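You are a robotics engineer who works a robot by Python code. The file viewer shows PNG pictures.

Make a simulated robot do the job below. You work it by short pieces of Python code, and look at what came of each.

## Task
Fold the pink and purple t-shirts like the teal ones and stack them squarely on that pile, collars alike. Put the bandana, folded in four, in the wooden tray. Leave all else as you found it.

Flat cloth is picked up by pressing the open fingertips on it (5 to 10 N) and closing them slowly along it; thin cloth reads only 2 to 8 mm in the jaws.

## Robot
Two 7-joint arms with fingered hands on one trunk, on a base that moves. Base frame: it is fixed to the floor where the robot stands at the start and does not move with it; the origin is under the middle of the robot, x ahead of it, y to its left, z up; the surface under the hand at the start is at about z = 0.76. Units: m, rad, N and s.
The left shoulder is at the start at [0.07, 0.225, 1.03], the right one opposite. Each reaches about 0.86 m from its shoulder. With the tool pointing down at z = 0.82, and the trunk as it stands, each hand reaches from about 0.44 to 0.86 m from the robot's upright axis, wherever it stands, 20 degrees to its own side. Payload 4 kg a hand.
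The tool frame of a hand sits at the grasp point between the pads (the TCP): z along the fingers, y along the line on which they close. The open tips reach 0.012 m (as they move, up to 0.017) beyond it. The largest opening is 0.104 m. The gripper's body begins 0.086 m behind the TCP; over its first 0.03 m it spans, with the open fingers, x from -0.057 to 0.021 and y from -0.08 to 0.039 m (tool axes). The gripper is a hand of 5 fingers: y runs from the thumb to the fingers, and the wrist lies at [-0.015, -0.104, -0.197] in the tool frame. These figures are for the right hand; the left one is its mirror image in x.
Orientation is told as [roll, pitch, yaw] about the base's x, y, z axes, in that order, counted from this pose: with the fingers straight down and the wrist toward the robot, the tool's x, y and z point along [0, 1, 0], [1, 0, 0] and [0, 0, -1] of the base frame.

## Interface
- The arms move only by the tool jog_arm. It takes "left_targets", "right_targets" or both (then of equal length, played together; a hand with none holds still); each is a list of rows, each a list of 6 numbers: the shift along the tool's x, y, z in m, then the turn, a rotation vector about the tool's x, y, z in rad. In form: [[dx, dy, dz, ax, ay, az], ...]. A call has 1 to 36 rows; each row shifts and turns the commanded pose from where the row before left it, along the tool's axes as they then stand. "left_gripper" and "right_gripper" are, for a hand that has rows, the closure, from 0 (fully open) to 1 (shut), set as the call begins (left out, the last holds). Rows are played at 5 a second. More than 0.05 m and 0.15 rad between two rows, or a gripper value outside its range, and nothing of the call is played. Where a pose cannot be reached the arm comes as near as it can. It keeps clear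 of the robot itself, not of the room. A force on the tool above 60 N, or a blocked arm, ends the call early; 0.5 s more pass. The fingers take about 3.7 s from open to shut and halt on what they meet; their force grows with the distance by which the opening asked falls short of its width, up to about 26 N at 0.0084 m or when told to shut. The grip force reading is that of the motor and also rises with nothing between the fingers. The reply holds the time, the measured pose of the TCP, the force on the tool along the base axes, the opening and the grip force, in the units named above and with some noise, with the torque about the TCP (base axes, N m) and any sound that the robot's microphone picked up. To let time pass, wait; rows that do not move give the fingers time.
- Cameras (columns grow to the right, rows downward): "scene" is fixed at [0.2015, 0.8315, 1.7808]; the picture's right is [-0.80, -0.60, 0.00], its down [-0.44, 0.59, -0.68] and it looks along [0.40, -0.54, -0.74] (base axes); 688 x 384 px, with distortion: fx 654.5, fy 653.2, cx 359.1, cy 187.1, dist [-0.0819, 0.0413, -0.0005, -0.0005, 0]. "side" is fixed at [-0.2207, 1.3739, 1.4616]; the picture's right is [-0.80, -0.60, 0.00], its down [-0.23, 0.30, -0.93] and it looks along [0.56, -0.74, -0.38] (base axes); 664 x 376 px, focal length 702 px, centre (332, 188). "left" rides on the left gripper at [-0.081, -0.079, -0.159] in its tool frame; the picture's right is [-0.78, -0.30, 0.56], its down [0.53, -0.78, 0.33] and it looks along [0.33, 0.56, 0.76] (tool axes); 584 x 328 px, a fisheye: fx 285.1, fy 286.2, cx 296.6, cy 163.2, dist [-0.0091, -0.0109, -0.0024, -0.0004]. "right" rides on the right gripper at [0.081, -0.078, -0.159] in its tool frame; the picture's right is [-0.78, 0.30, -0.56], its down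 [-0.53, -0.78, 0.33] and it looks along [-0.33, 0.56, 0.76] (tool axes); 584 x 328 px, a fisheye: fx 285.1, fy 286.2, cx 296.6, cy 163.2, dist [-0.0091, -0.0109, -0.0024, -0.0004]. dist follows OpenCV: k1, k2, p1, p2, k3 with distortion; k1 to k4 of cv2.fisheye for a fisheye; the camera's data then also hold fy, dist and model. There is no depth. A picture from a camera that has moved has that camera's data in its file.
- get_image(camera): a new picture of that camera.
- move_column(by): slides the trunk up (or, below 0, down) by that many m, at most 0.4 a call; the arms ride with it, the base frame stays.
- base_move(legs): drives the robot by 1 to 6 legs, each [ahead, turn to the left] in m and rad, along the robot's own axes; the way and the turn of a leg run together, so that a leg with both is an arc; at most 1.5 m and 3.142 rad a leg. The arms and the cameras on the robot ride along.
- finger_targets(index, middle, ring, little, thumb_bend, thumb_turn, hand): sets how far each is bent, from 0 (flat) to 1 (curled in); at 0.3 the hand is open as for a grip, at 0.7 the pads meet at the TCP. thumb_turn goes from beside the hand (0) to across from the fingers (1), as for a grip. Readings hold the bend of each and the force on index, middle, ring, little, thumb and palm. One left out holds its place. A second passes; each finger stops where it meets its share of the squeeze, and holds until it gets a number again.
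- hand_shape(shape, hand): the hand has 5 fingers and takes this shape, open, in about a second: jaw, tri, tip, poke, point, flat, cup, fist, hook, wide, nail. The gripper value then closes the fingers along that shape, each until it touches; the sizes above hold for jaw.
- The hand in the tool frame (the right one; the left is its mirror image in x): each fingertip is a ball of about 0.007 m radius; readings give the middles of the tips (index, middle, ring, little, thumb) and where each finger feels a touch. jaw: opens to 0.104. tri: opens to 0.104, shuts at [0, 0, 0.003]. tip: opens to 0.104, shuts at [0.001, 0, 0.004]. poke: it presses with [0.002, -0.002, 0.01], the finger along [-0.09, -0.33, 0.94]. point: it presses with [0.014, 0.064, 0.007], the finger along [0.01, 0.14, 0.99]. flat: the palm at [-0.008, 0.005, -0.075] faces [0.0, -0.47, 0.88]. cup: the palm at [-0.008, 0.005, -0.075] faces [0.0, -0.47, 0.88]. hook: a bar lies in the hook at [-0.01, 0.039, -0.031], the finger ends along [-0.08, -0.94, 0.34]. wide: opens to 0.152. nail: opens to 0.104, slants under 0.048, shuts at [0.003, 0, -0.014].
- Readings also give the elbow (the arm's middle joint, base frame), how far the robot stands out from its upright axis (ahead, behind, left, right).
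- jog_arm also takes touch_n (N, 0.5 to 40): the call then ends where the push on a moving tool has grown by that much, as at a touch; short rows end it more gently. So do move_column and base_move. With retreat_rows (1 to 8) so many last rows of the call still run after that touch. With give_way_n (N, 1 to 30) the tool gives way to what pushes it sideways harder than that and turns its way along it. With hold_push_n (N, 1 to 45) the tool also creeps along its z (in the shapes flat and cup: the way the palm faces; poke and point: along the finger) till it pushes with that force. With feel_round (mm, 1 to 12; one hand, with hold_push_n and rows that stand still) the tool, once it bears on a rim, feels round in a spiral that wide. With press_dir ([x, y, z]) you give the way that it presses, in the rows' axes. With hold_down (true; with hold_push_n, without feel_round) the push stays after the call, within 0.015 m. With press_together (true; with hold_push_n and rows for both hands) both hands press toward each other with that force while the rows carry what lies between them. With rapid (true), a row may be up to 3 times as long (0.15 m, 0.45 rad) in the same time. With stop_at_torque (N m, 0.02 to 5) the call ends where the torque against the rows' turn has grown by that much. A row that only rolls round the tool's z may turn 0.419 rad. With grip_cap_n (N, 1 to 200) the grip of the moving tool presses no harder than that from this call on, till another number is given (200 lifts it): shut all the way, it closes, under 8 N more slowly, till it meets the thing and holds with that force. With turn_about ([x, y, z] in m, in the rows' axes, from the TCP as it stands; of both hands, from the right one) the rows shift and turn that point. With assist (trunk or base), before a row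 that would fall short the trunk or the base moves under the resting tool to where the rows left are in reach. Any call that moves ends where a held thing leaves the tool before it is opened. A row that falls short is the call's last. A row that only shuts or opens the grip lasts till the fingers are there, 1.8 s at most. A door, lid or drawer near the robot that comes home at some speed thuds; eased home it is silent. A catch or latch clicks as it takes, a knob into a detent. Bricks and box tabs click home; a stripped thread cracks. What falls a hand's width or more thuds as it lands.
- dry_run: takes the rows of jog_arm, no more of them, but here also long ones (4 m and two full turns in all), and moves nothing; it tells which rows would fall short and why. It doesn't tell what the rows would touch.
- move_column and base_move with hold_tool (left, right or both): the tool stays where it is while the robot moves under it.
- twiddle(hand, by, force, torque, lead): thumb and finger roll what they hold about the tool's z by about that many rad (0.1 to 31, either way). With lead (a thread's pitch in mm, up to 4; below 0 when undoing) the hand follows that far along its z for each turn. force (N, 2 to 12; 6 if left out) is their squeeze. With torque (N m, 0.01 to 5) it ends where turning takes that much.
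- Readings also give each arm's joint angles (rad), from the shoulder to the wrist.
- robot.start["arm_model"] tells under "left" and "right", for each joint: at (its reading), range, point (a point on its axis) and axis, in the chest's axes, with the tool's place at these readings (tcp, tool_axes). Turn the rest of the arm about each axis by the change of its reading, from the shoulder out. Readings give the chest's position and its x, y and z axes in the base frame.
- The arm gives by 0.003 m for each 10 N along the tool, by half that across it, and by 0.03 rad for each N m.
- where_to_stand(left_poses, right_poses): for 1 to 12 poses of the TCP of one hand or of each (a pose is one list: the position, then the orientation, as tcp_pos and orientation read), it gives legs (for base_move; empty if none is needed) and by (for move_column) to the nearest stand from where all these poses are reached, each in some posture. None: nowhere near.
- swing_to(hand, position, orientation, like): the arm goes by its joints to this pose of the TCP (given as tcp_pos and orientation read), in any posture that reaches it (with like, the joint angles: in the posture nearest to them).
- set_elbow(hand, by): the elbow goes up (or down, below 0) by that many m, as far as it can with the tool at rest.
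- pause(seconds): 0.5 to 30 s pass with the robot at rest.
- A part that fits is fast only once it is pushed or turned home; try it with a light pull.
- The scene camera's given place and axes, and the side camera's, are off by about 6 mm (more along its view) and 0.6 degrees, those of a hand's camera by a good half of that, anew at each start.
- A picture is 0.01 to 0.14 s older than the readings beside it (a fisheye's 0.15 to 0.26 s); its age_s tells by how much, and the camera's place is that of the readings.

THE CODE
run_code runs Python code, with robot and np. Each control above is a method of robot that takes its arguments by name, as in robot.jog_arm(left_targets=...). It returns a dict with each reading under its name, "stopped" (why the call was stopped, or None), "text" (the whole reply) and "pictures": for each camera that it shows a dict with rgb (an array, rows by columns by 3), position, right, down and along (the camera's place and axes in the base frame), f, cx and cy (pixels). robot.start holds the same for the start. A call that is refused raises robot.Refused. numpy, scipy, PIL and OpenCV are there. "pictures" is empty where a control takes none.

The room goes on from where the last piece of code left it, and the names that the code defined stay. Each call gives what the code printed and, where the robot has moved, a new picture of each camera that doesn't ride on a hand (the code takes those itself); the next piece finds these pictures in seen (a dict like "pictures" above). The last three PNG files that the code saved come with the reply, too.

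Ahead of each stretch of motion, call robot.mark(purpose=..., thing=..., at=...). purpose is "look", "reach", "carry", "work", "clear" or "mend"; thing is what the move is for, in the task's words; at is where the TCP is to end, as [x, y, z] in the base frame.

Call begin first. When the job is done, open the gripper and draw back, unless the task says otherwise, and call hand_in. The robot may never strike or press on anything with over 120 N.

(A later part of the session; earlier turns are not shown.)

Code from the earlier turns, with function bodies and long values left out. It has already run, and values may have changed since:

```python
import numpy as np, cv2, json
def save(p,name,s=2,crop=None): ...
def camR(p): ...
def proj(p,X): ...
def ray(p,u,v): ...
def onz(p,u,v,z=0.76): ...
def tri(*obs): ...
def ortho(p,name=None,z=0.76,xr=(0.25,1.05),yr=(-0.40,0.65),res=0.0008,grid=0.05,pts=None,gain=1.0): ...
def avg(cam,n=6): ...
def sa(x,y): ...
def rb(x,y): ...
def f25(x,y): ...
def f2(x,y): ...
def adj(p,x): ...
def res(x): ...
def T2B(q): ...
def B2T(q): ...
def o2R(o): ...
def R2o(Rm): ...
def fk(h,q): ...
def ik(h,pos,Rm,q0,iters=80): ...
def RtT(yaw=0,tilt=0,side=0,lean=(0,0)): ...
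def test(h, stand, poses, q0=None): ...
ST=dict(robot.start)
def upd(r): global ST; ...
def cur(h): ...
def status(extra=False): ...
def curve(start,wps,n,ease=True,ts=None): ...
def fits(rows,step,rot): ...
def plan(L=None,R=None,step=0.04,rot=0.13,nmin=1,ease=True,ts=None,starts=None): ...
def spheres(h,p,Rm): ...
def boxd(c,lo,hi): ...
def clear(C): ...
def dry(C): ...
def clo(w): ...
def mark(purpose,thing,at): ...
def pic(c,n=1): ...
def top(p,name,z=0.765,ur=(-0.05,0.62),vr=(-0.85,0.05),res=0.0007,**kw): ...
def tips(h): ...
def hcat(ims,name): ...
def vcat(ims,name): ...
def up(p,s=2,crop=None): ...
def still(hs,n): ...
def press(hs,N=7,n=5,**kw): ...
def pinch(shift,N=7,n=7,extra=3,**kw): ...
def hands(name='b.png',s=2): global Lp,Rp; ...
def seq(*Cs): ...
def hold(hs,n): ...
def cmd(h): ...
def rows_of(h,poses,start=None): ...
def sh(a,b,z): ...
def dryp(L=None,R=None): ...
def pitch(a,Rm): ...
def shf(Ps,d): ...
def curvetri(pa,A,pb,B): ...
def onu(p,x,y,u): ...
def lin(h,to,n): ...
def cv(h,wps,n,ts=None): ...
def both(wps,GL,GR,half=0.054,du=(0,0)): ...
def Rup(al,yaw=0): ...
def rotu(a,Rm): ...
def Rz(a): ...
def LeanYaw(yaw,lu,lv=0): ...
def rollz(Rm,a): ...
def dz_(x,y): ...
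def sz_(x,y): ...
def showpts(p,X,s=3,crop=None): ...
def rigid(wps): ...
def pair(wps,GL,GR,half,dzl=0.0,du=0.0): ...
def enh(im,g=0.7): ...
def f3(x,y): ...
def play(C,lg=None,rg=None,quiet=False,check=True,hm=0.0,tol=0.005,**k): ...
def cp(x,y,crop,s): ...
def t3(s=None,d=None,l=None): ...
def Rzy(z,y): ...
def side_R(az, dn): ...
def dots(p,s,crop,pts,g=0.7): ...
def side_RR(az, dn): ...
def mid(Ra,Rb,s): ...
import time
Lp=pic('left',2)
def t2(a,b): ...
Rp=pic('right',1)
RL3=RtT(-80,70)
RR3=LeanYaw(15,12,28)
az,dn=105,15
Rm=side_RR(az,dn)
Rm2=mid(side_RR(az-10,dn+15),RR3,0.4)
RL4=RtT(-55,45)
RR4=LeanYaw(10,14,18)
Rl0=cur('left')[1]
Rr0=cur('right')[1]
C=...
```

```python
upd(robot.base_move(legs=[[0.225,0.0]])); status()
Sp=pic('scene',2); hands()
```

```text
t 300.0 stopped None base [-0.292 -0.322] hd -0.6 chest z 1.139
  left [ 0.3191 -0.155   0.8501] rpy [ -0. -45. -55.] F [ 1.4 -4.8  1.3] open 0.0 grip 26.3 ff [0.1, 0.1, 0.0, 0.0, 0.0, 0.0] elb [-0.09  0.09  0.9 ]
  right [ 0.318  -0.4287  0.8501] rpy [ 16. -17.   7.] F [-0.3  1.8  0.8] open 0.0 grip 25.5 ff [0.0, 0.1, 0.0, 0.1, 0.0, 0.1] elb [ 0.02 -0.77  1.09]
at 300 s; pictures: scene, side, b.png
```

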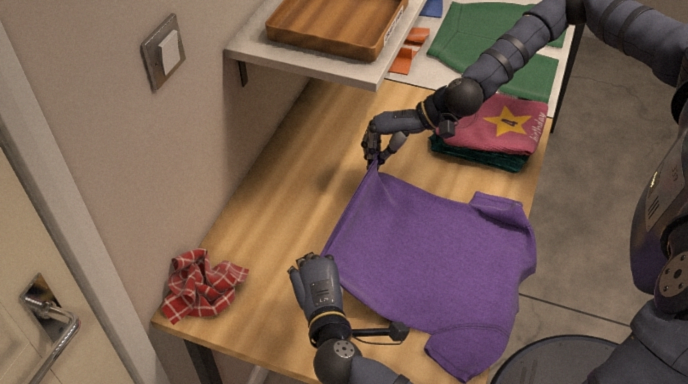

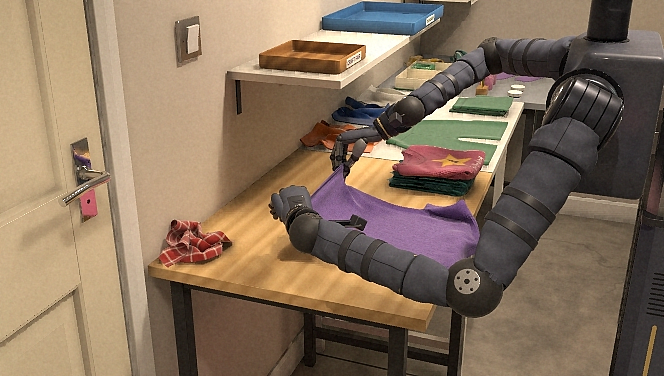

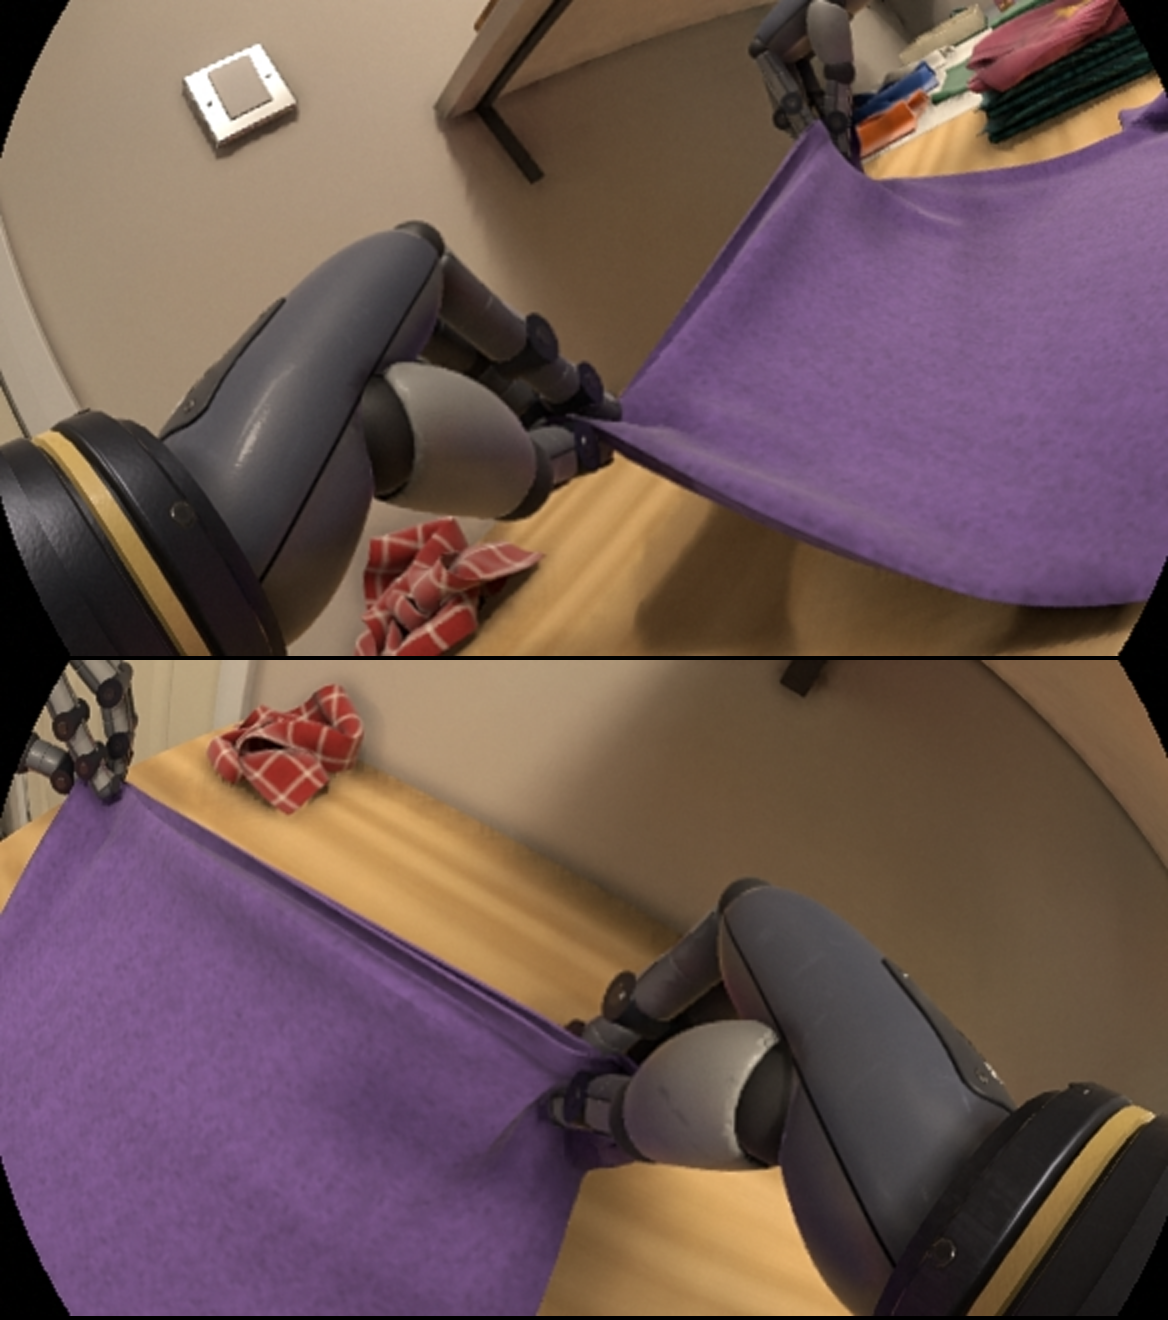

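```python
Sp=pic('scene',4); top(Sp,'z1.png',z=0.765,ur=(-0.12,0.6),vr=(-0.8,0.05),res=0.0007)
Dp=pic('side',3); vcat([enh(up(Dp,5,(280,150,540,300)))],'z2.png')
```

```text
at 301 s; pictures: z1.png, z2.png
```

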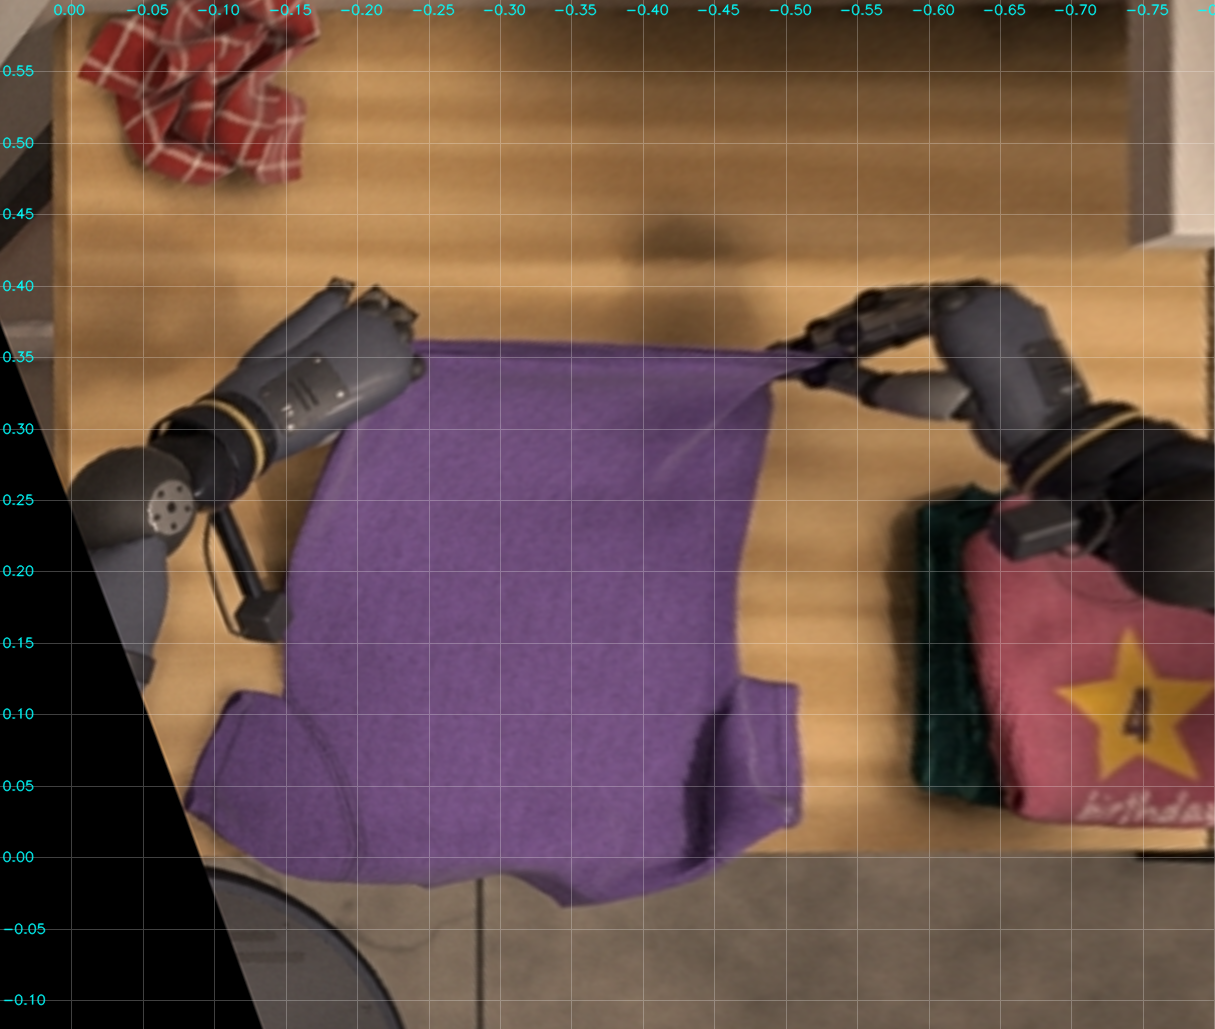

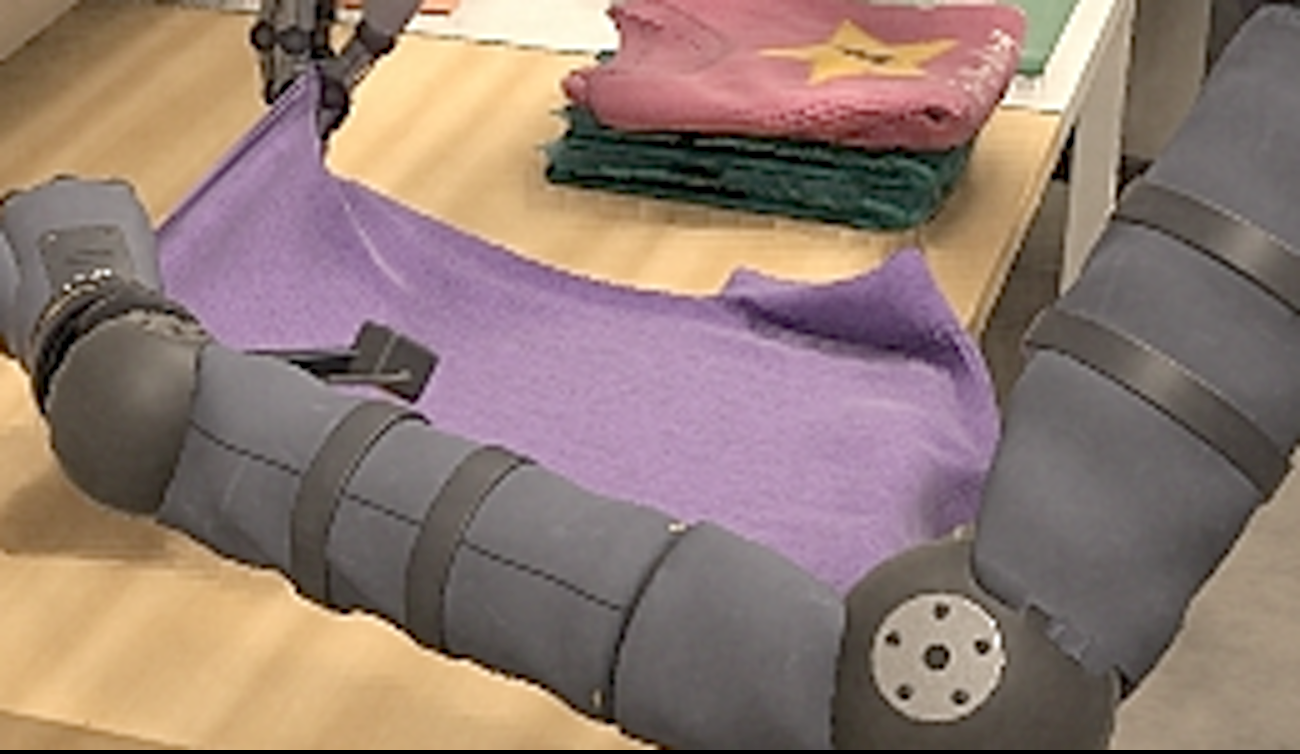

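```python
RL5=RtT(-65,40); RR5=LeanYaw(8,2,12)
C=plan(L=[((0.352,-0.155,0.788),RL5)],R=[((0.352,-0.43,0.783),RR5)],nmin=5)
play(C,quiet=True)
mark('clear','purple t-shirt hem corner',(0.36,-0.45,0.83))
Ca={'right':[cur('right')]*2}
Cb=plan(R=[((0.385,-0.44,0.785),LeanYaw(8,8,10)),((0.385,-0.45,0.81),LeanYaw(12,14,10)),((0.32,-0.44,0.86),LeanYaw(30,15,8))],nmin=7)
play(seq(Ca,Cb),rg=clo(0.03))
Sp=pic('scene',4); top(Sp,'z1.png',z=0.765,ur=(-0.12,0.6),vr=(-0.8,0.05),res=0.0007); hands()
```

```text
t 305.2 stopped None base [-0.292 -0.322] hd -0.6 chest z 1.1381
  left [ 0.353  -0.1552  0.7874] rpy [ -0. -40. -65.] F [ 1.9 -2.6  1.3] open 0.0 grip 25.9 ff [0.0, 0.1, 0.0, 0.0, 0.0, 0.1] elb [-0.03  0.04  0.91]
  right [ 0.3191 -0.4409  0.86  ] rpy [ -1. -17.  30.] F [-0.1 -0.9  0.8] open 0.0316 grip 0.0 ff [0.0, 0.0, 0.0, 0.0, 0.0, 0.0] elb [ 0.03 -0.77  1.14]
at 305 s; pictures: scene, side, z1.png, b.png
```

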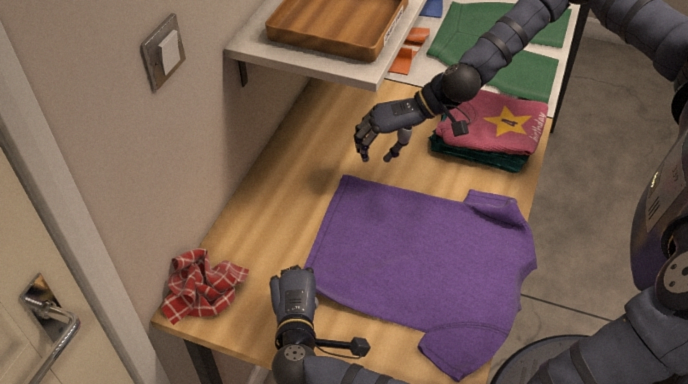

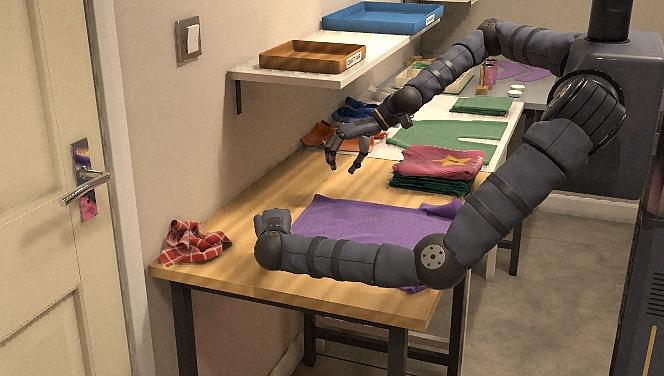

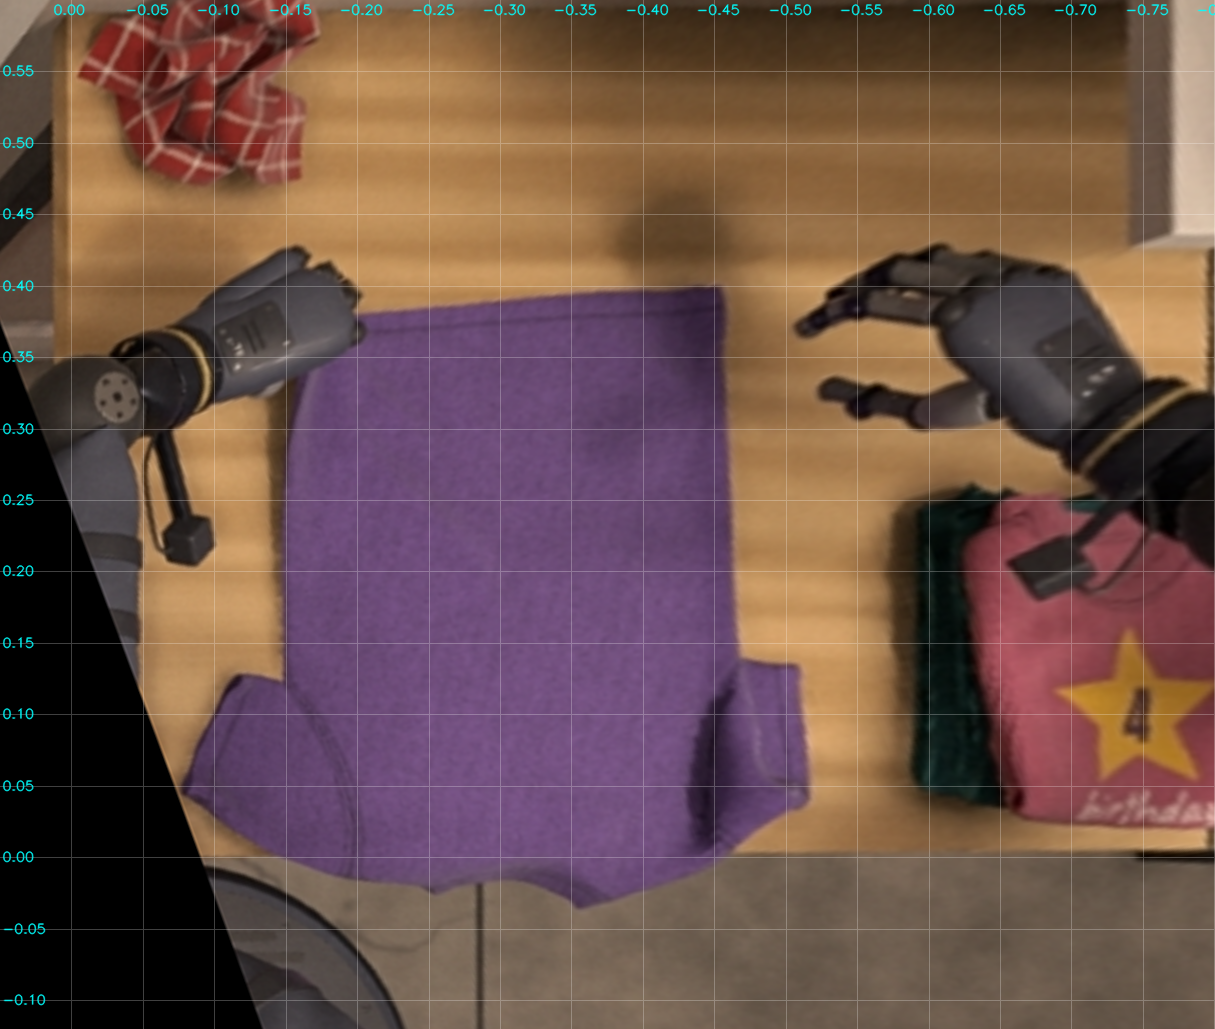

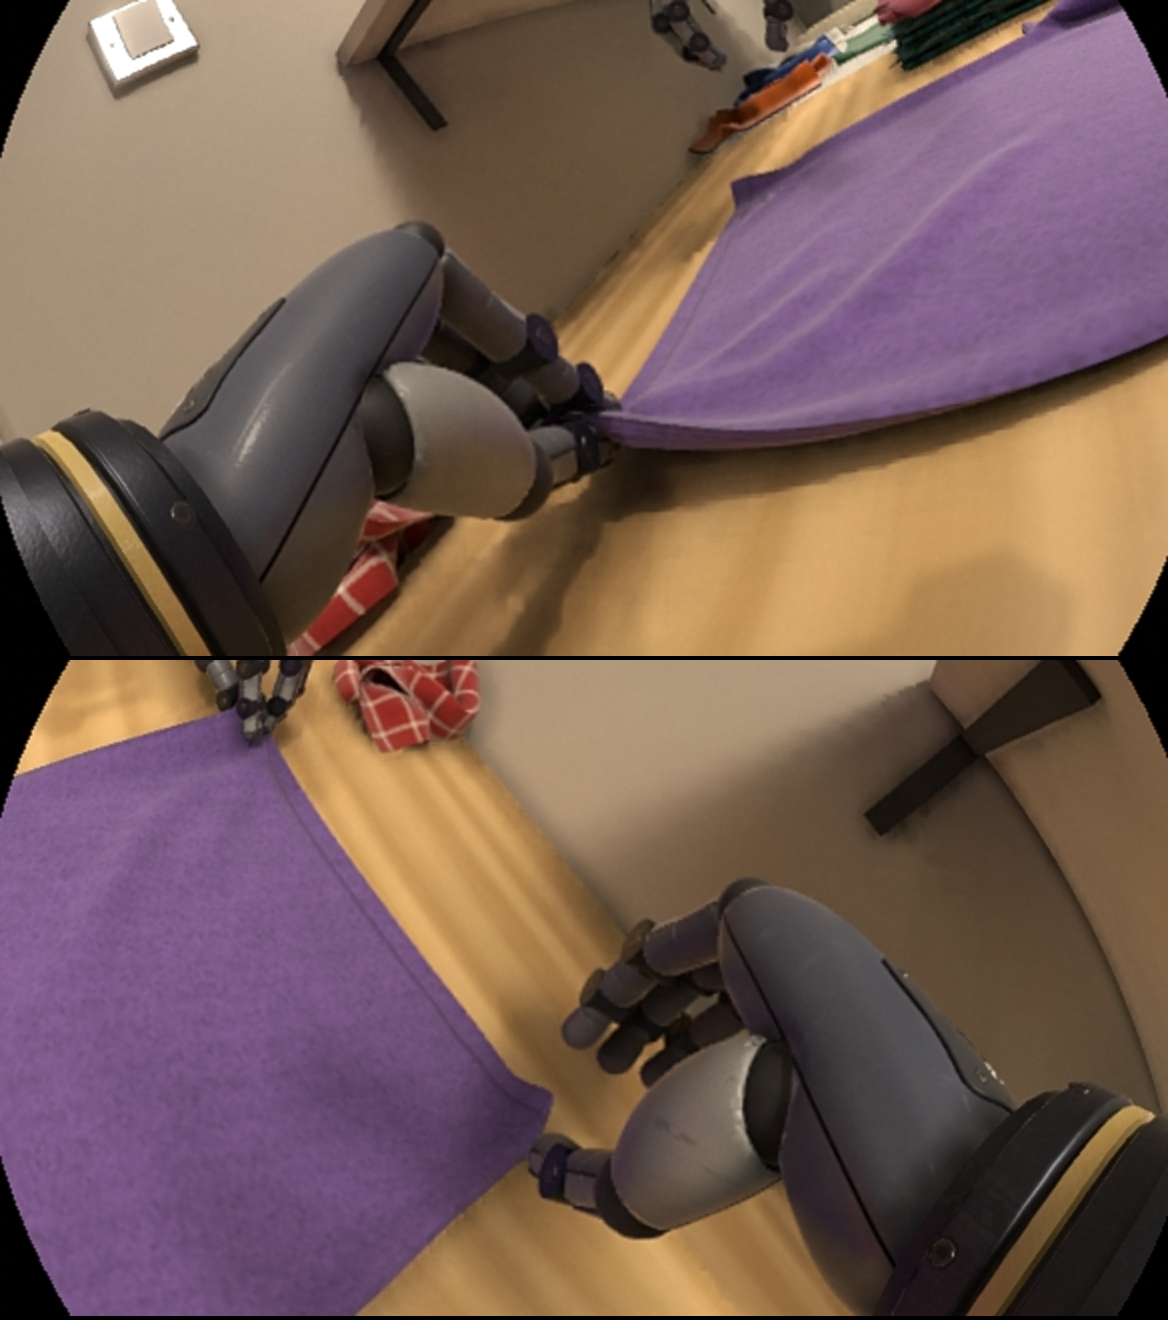

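```python
Gs=np.array([0.056,-0.113,0.777]); Rs=RtT(63,0)
mark('reach','purple t-shirt left sleeve',Gs)
C=plan(L=[((0.353,-0.155,0.787),LeanYaw(-72,14,-22))],R=[((0.17,-0.30,0.87),LeanYaw(48,8,8)),((0.07,-0.14,0.835),LeanYaw(60,2,2)),(Gs+[0,0,0.028],Rs)])
print(clear(C)); play(C,rg=clo(0.028))
Rp=pic('right',3); top(Rp,'z1.png',z=0.768,ur=(-0.06,0.2),vr=(-0.28,0.0),res=0.0003,pts=[t[:2] for t in tips('right')]); vcat([up(Rp,2)],'z2.png')
```

```text
{'left': {'shelf': np.float64(0.273), 'wall': np.float64(0.192), 'table': np.float64(0.023)}, 'right': {'shelf': np.float64(0.069), 'wall': np.float64(0.226), 'table': np.float64(0.055)}, 'hands': np.float64(0.069)}
t 308.7 stopped None base [-0.292 -0.322] hd -0.6 chest z 1.1391
  left [ 0.3533 -0.1549  0.7872] rpy [  7. -25. -74.] F [ 0.4 -1.6  0.5] open 0.0 grip 26.1 ff [0.0, 0.0, 0.1, 0.0, 0.0, 0.0] elb [-0.01  0.06  0.94]
  right [ 0.0562 -0.1127  0.8053] rpy [ 0.  0. 63.] F [-0.9  0.4  0.1] open 0.0281 grip 0.1 ff [0.1, 0.1, 0.0, 0.0, 0.1, 0.0] elb [ 0.1  -0.5   1.08]
at 309 s; pictures: scene, side, z1.png, z2.png
```

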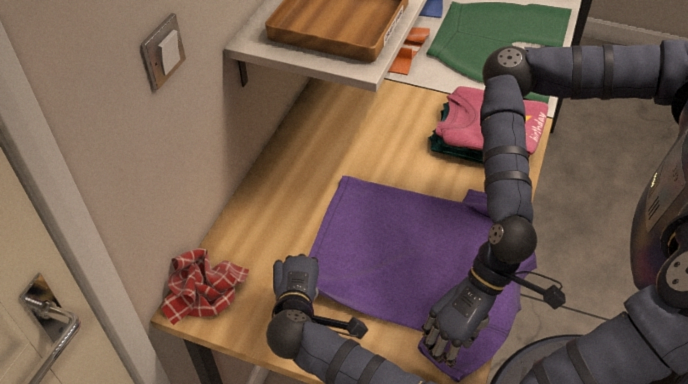

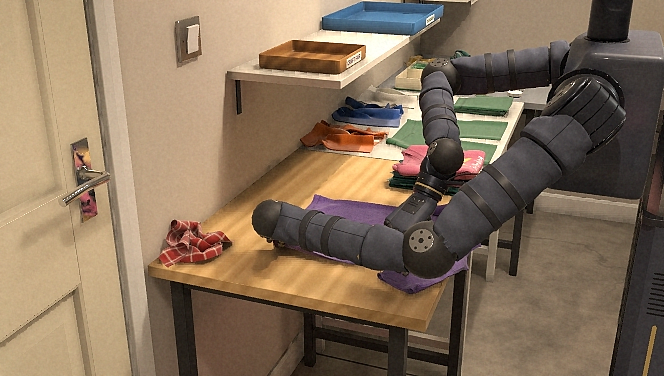

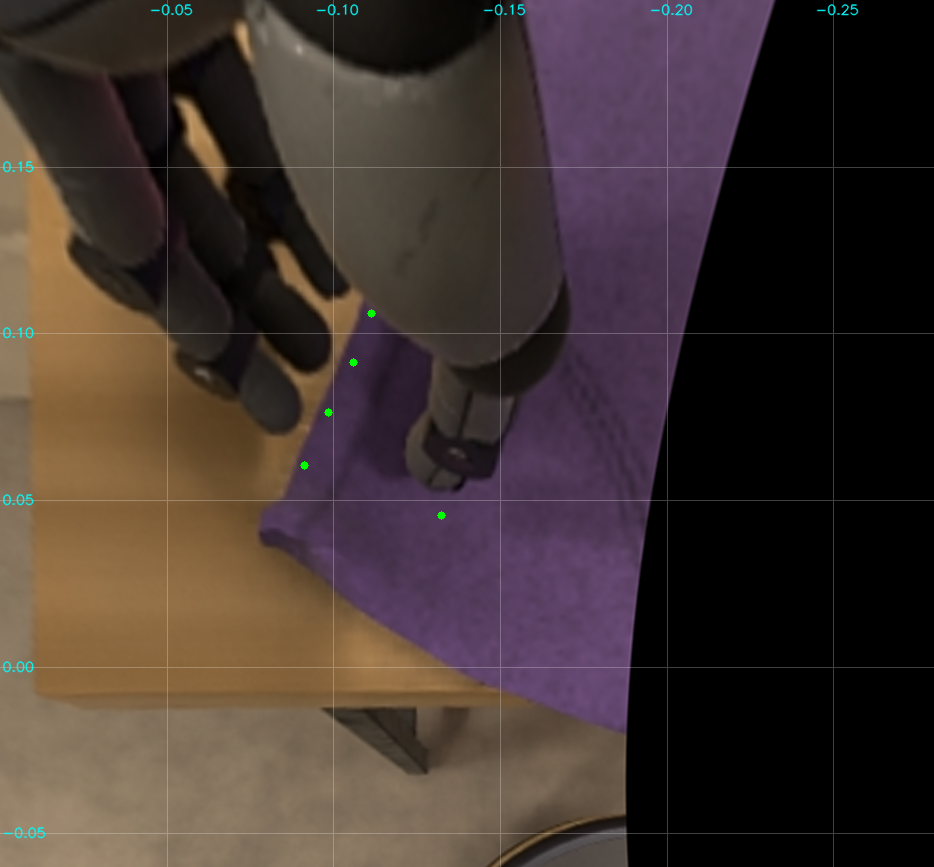

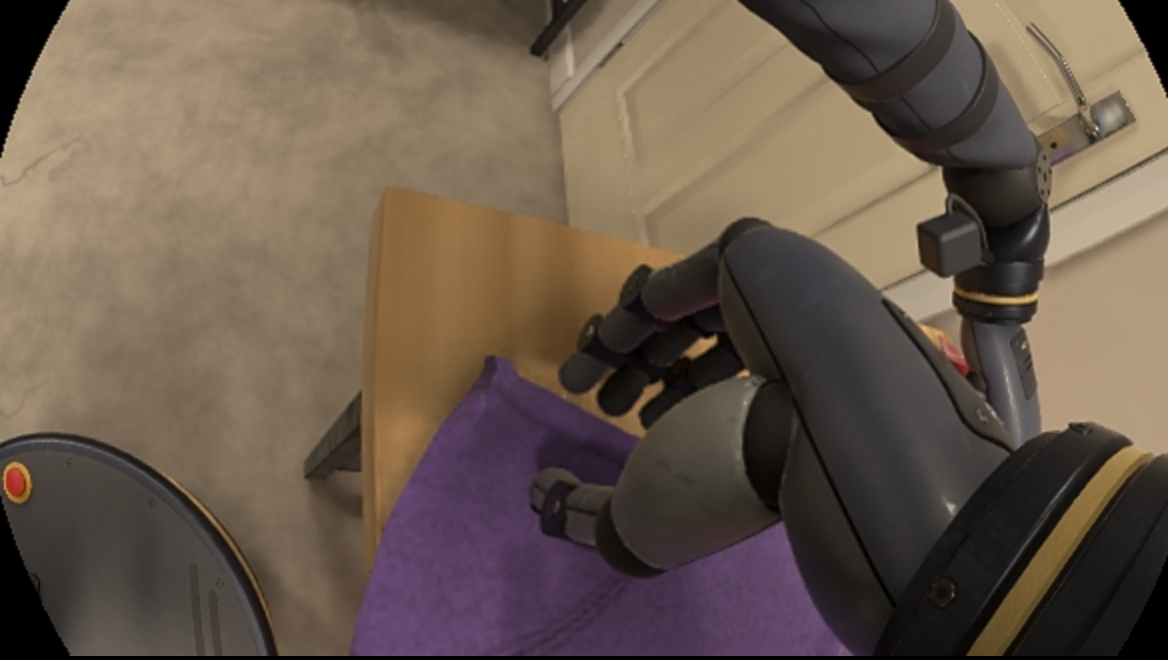

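```python
Gs=np.array([0.052,-0.114,0.777])
play({'right':lin('right',(Gs,Rs),3)},quiet=True)
press(['right'],7,5)
pinch({'right':(-0.0055,-0.0107,0)},7); print(ST['right_fingertips'])
Rp=pic('right',1); vcat([enh(up(Rp,3,(100,80,450,328)))],'z2.png')
```

```text
t 310.9 stopped None base [-0.292 -0.322] hd -0.6 chest z 1.1385
  left [ 0.3529 -0.1552  0.7873] rpy [  7. -25. -74.] F [ 0.4 -2.3  0.8] open 0.0 grip 26.0 ff [0.0, 0.0, 0.0, 0.1, 0.1, 0.0] elb [-0.01  0.06  0.93]
  right [ 0.0513 -0.1137  0.7735] rpy [ 0. -0. 63.] F [-1.9 -0.5  7.5] open 0.0265 grip 0.1 ff [0.0, 0.0, 0.1, 0.0, 0.1, 0.1] elb [ 0.09 -0.51  1.04]
t 313.1 stopped None base [-0.292 -0.322] hd -0.6 chest z 1.1385
  left [ 0.353  -0.1552  0.7874] rpy [  7. -25. -74.] F [ 0.7 -2.1  0.8] open 0.0 grip 25.6 ff [0.0, 0.0, 0.0, 0.0, 0.1, 0.0] elb [-0.01  0.06  0.93]
  right [ 0.0457 -0.1242  0.7739] rpy [ 0. -0. 63.] F [-1.9 -0.7  7.8] open 0.0 grip 25.7 ff [0.0, 0.1, 0.0, 0.0, 0.2, 0.0] elb [ 0.09 -0.52  1.04]
[[0.0064, 0.0053, 0.0046], [-0.0121, 0.0029, 0.0039], [-0.0283, 0.0002, 0.0001], [-0.0421, 0.0004, -0.0119], [-0.001, -0.006, 0.0045]]
at 313 s; pictures: scene, side, z2.png
```

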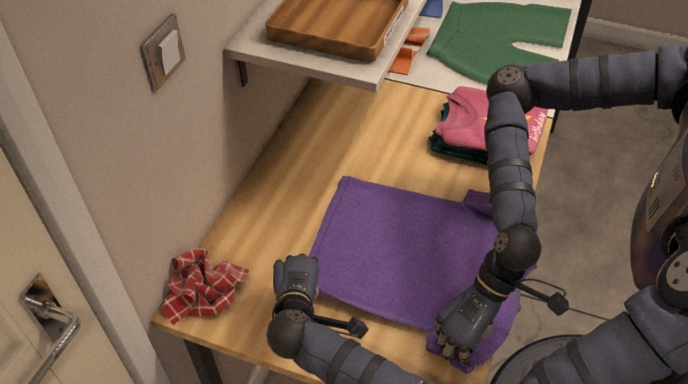

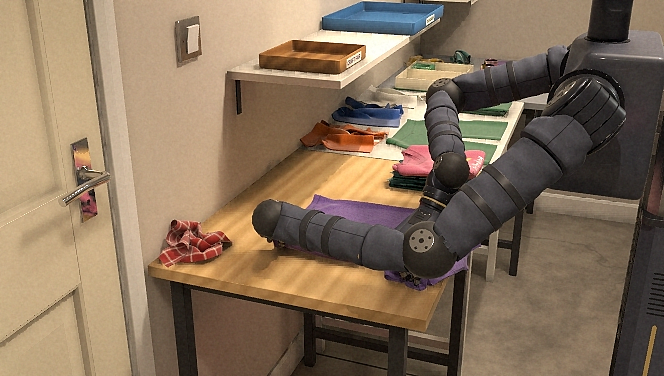

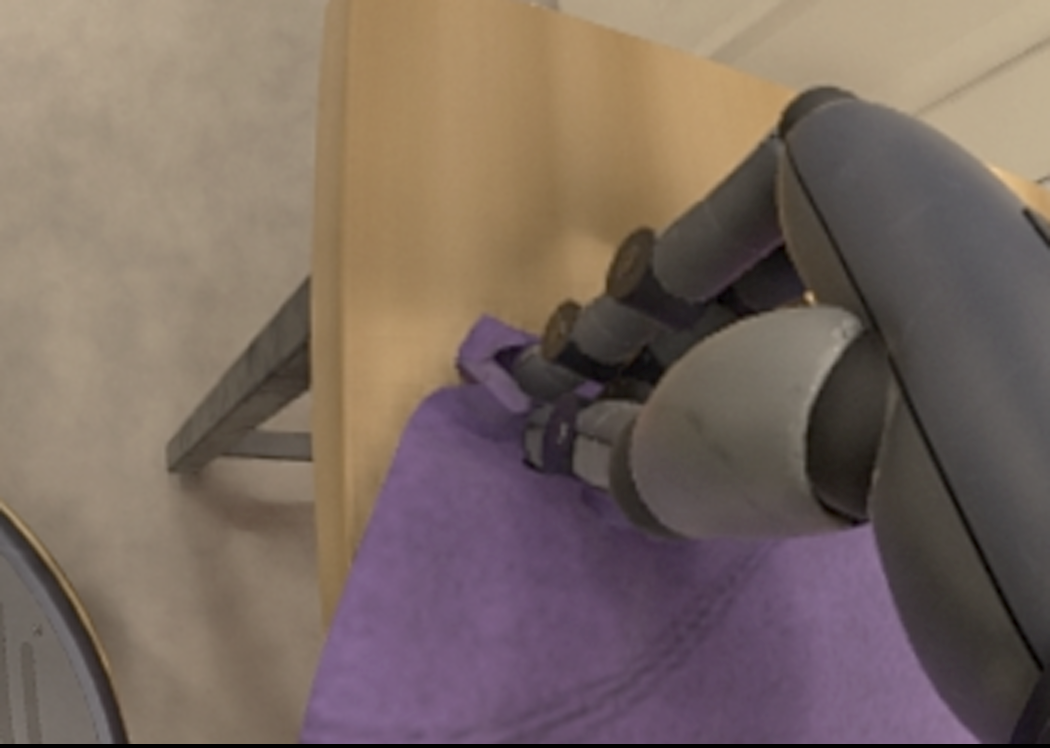

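```python
mark('work','purple t-shirt: fold left side in',(0.052,-0.32,0.79))
C=plan(L=[((0.353,-0.172,0.806),LeanYaw(-78,14,-12)),((0.355,-0.212,0.817),LeanYaw(-84,15,6)),((0.358,-0.247,0.805),LeanYaw(-88,15,22)),((0.359,-0.263,0.789),LeanYaw(-90,15,30))],
       R=[((0.045,-0.148,0.815),LeanYaw(68,0,6)),((0.047,-0.226,0.848),LeanYaw(82,0,18)),((0.050,-0.292,0.823),LeanYaw(95,0,30)),((0.052,-0.319,0.792),LeanYaw(100,0,35))],ts=[1,2.2,3.3,4.0],nmin=14)
print(clear(C)); play(C)
Sp=pic('scene',4); top(Sp,'z1.png',z=0.768,ur=(-0.08,0.46),vr=(-0.58,-0.05),res=0.0006); hands()
```

```text
{'left': {'shelf': np.float64(0.077), 'wall': np.float64(0.194), 'table': np.float64(0.015)}, 'right': {'shelf': np.float64(0.211), 'wall': np.float64(0.46), 'table': np.float64(0.032)}, 'hands': np.float64(0.1)}
t 316.5 stopped None base [-0.292 -0.322] hd -0.6 chest z 1.1391
  left [ 0.3594 -0.2624  0.7882] rpy [ 17.  30. -85.] F [-1.2  0.3  1.3] open 0.0 grip 25.9 ff [0.1, 0.0, 0.0, 0.0, 0.0, 0.1] elb [ 0.08 -0.07  1.01]
  right [ 0.0507 -0.3201  0.7936] rpy [ -6. -34. 101.] F [ 1.2 -0.   3.2] open 0.0 grip 26.0 ff [0.0, 0.0, 0.0, 0.0, 0.0, 0.1] elb [ 0.04 -0.75  1.1 ]
at 317 s; pictures: scene, side, z1.png, b.png
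```

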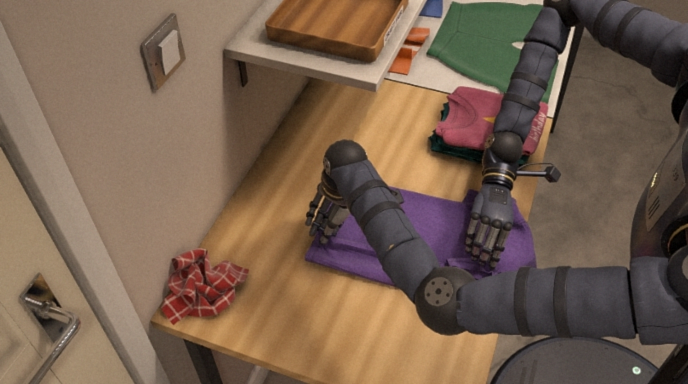

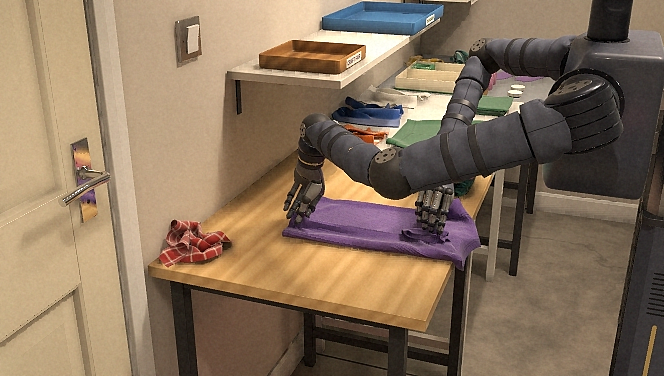

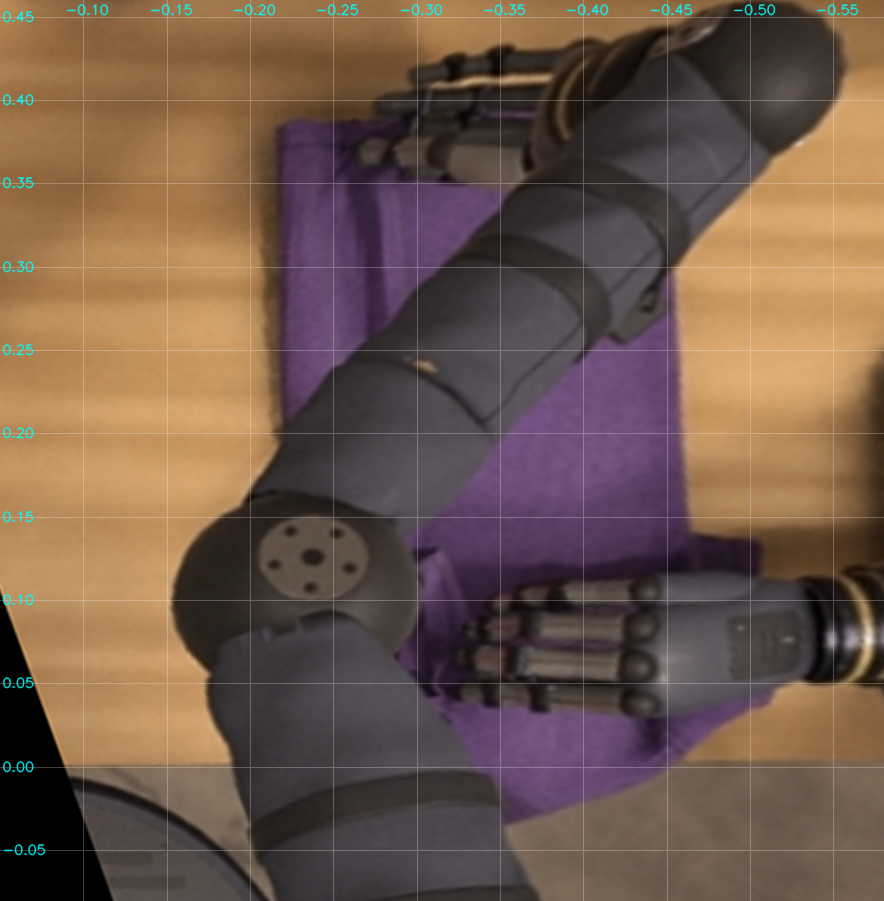

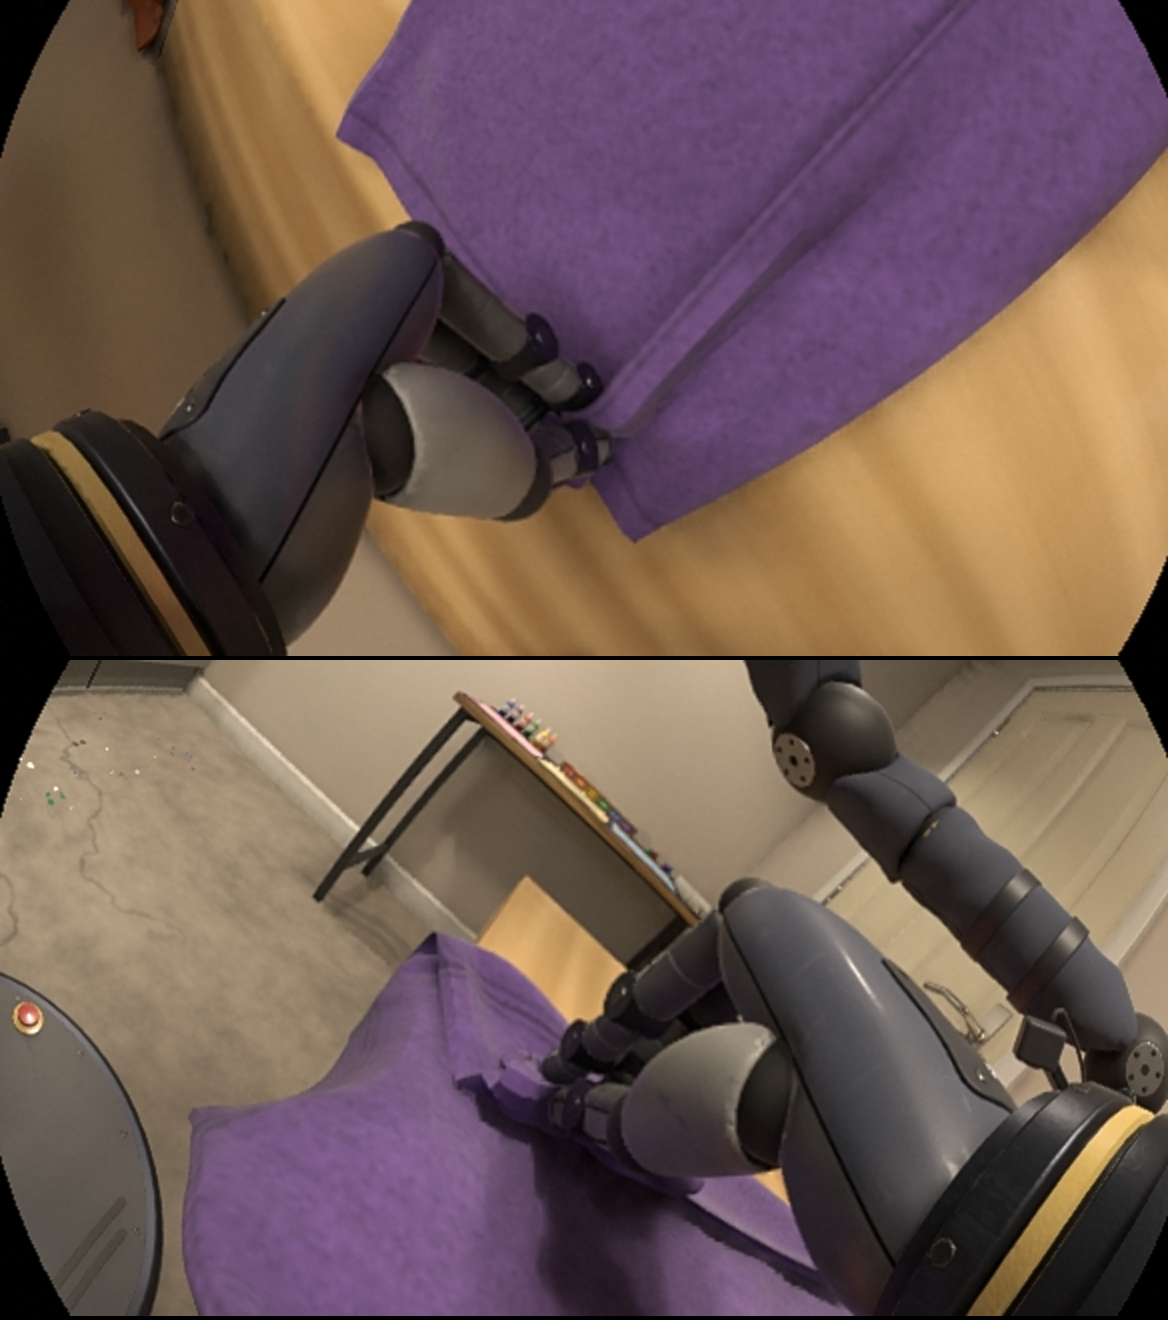

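```python
a=top(Rp,None,z=0.772,ur=(-0.08,0.25),vr=(-0.48,-0.15),res=0.0004); b=top(Lp,None,z=0.768,ur=(0.1,0.43),vr=(-0.48,-0.15),res=0.0004); hcat([a,b],'z1.png')
Dp=pic('side',3); hcat([enh(up(Rp,5,(180,110,380,290))),enh(up(Dp,8,(380,180,490,290)))],'z2.png')
```

```text
at 321 s; pictures: z1.png, z2.png
```

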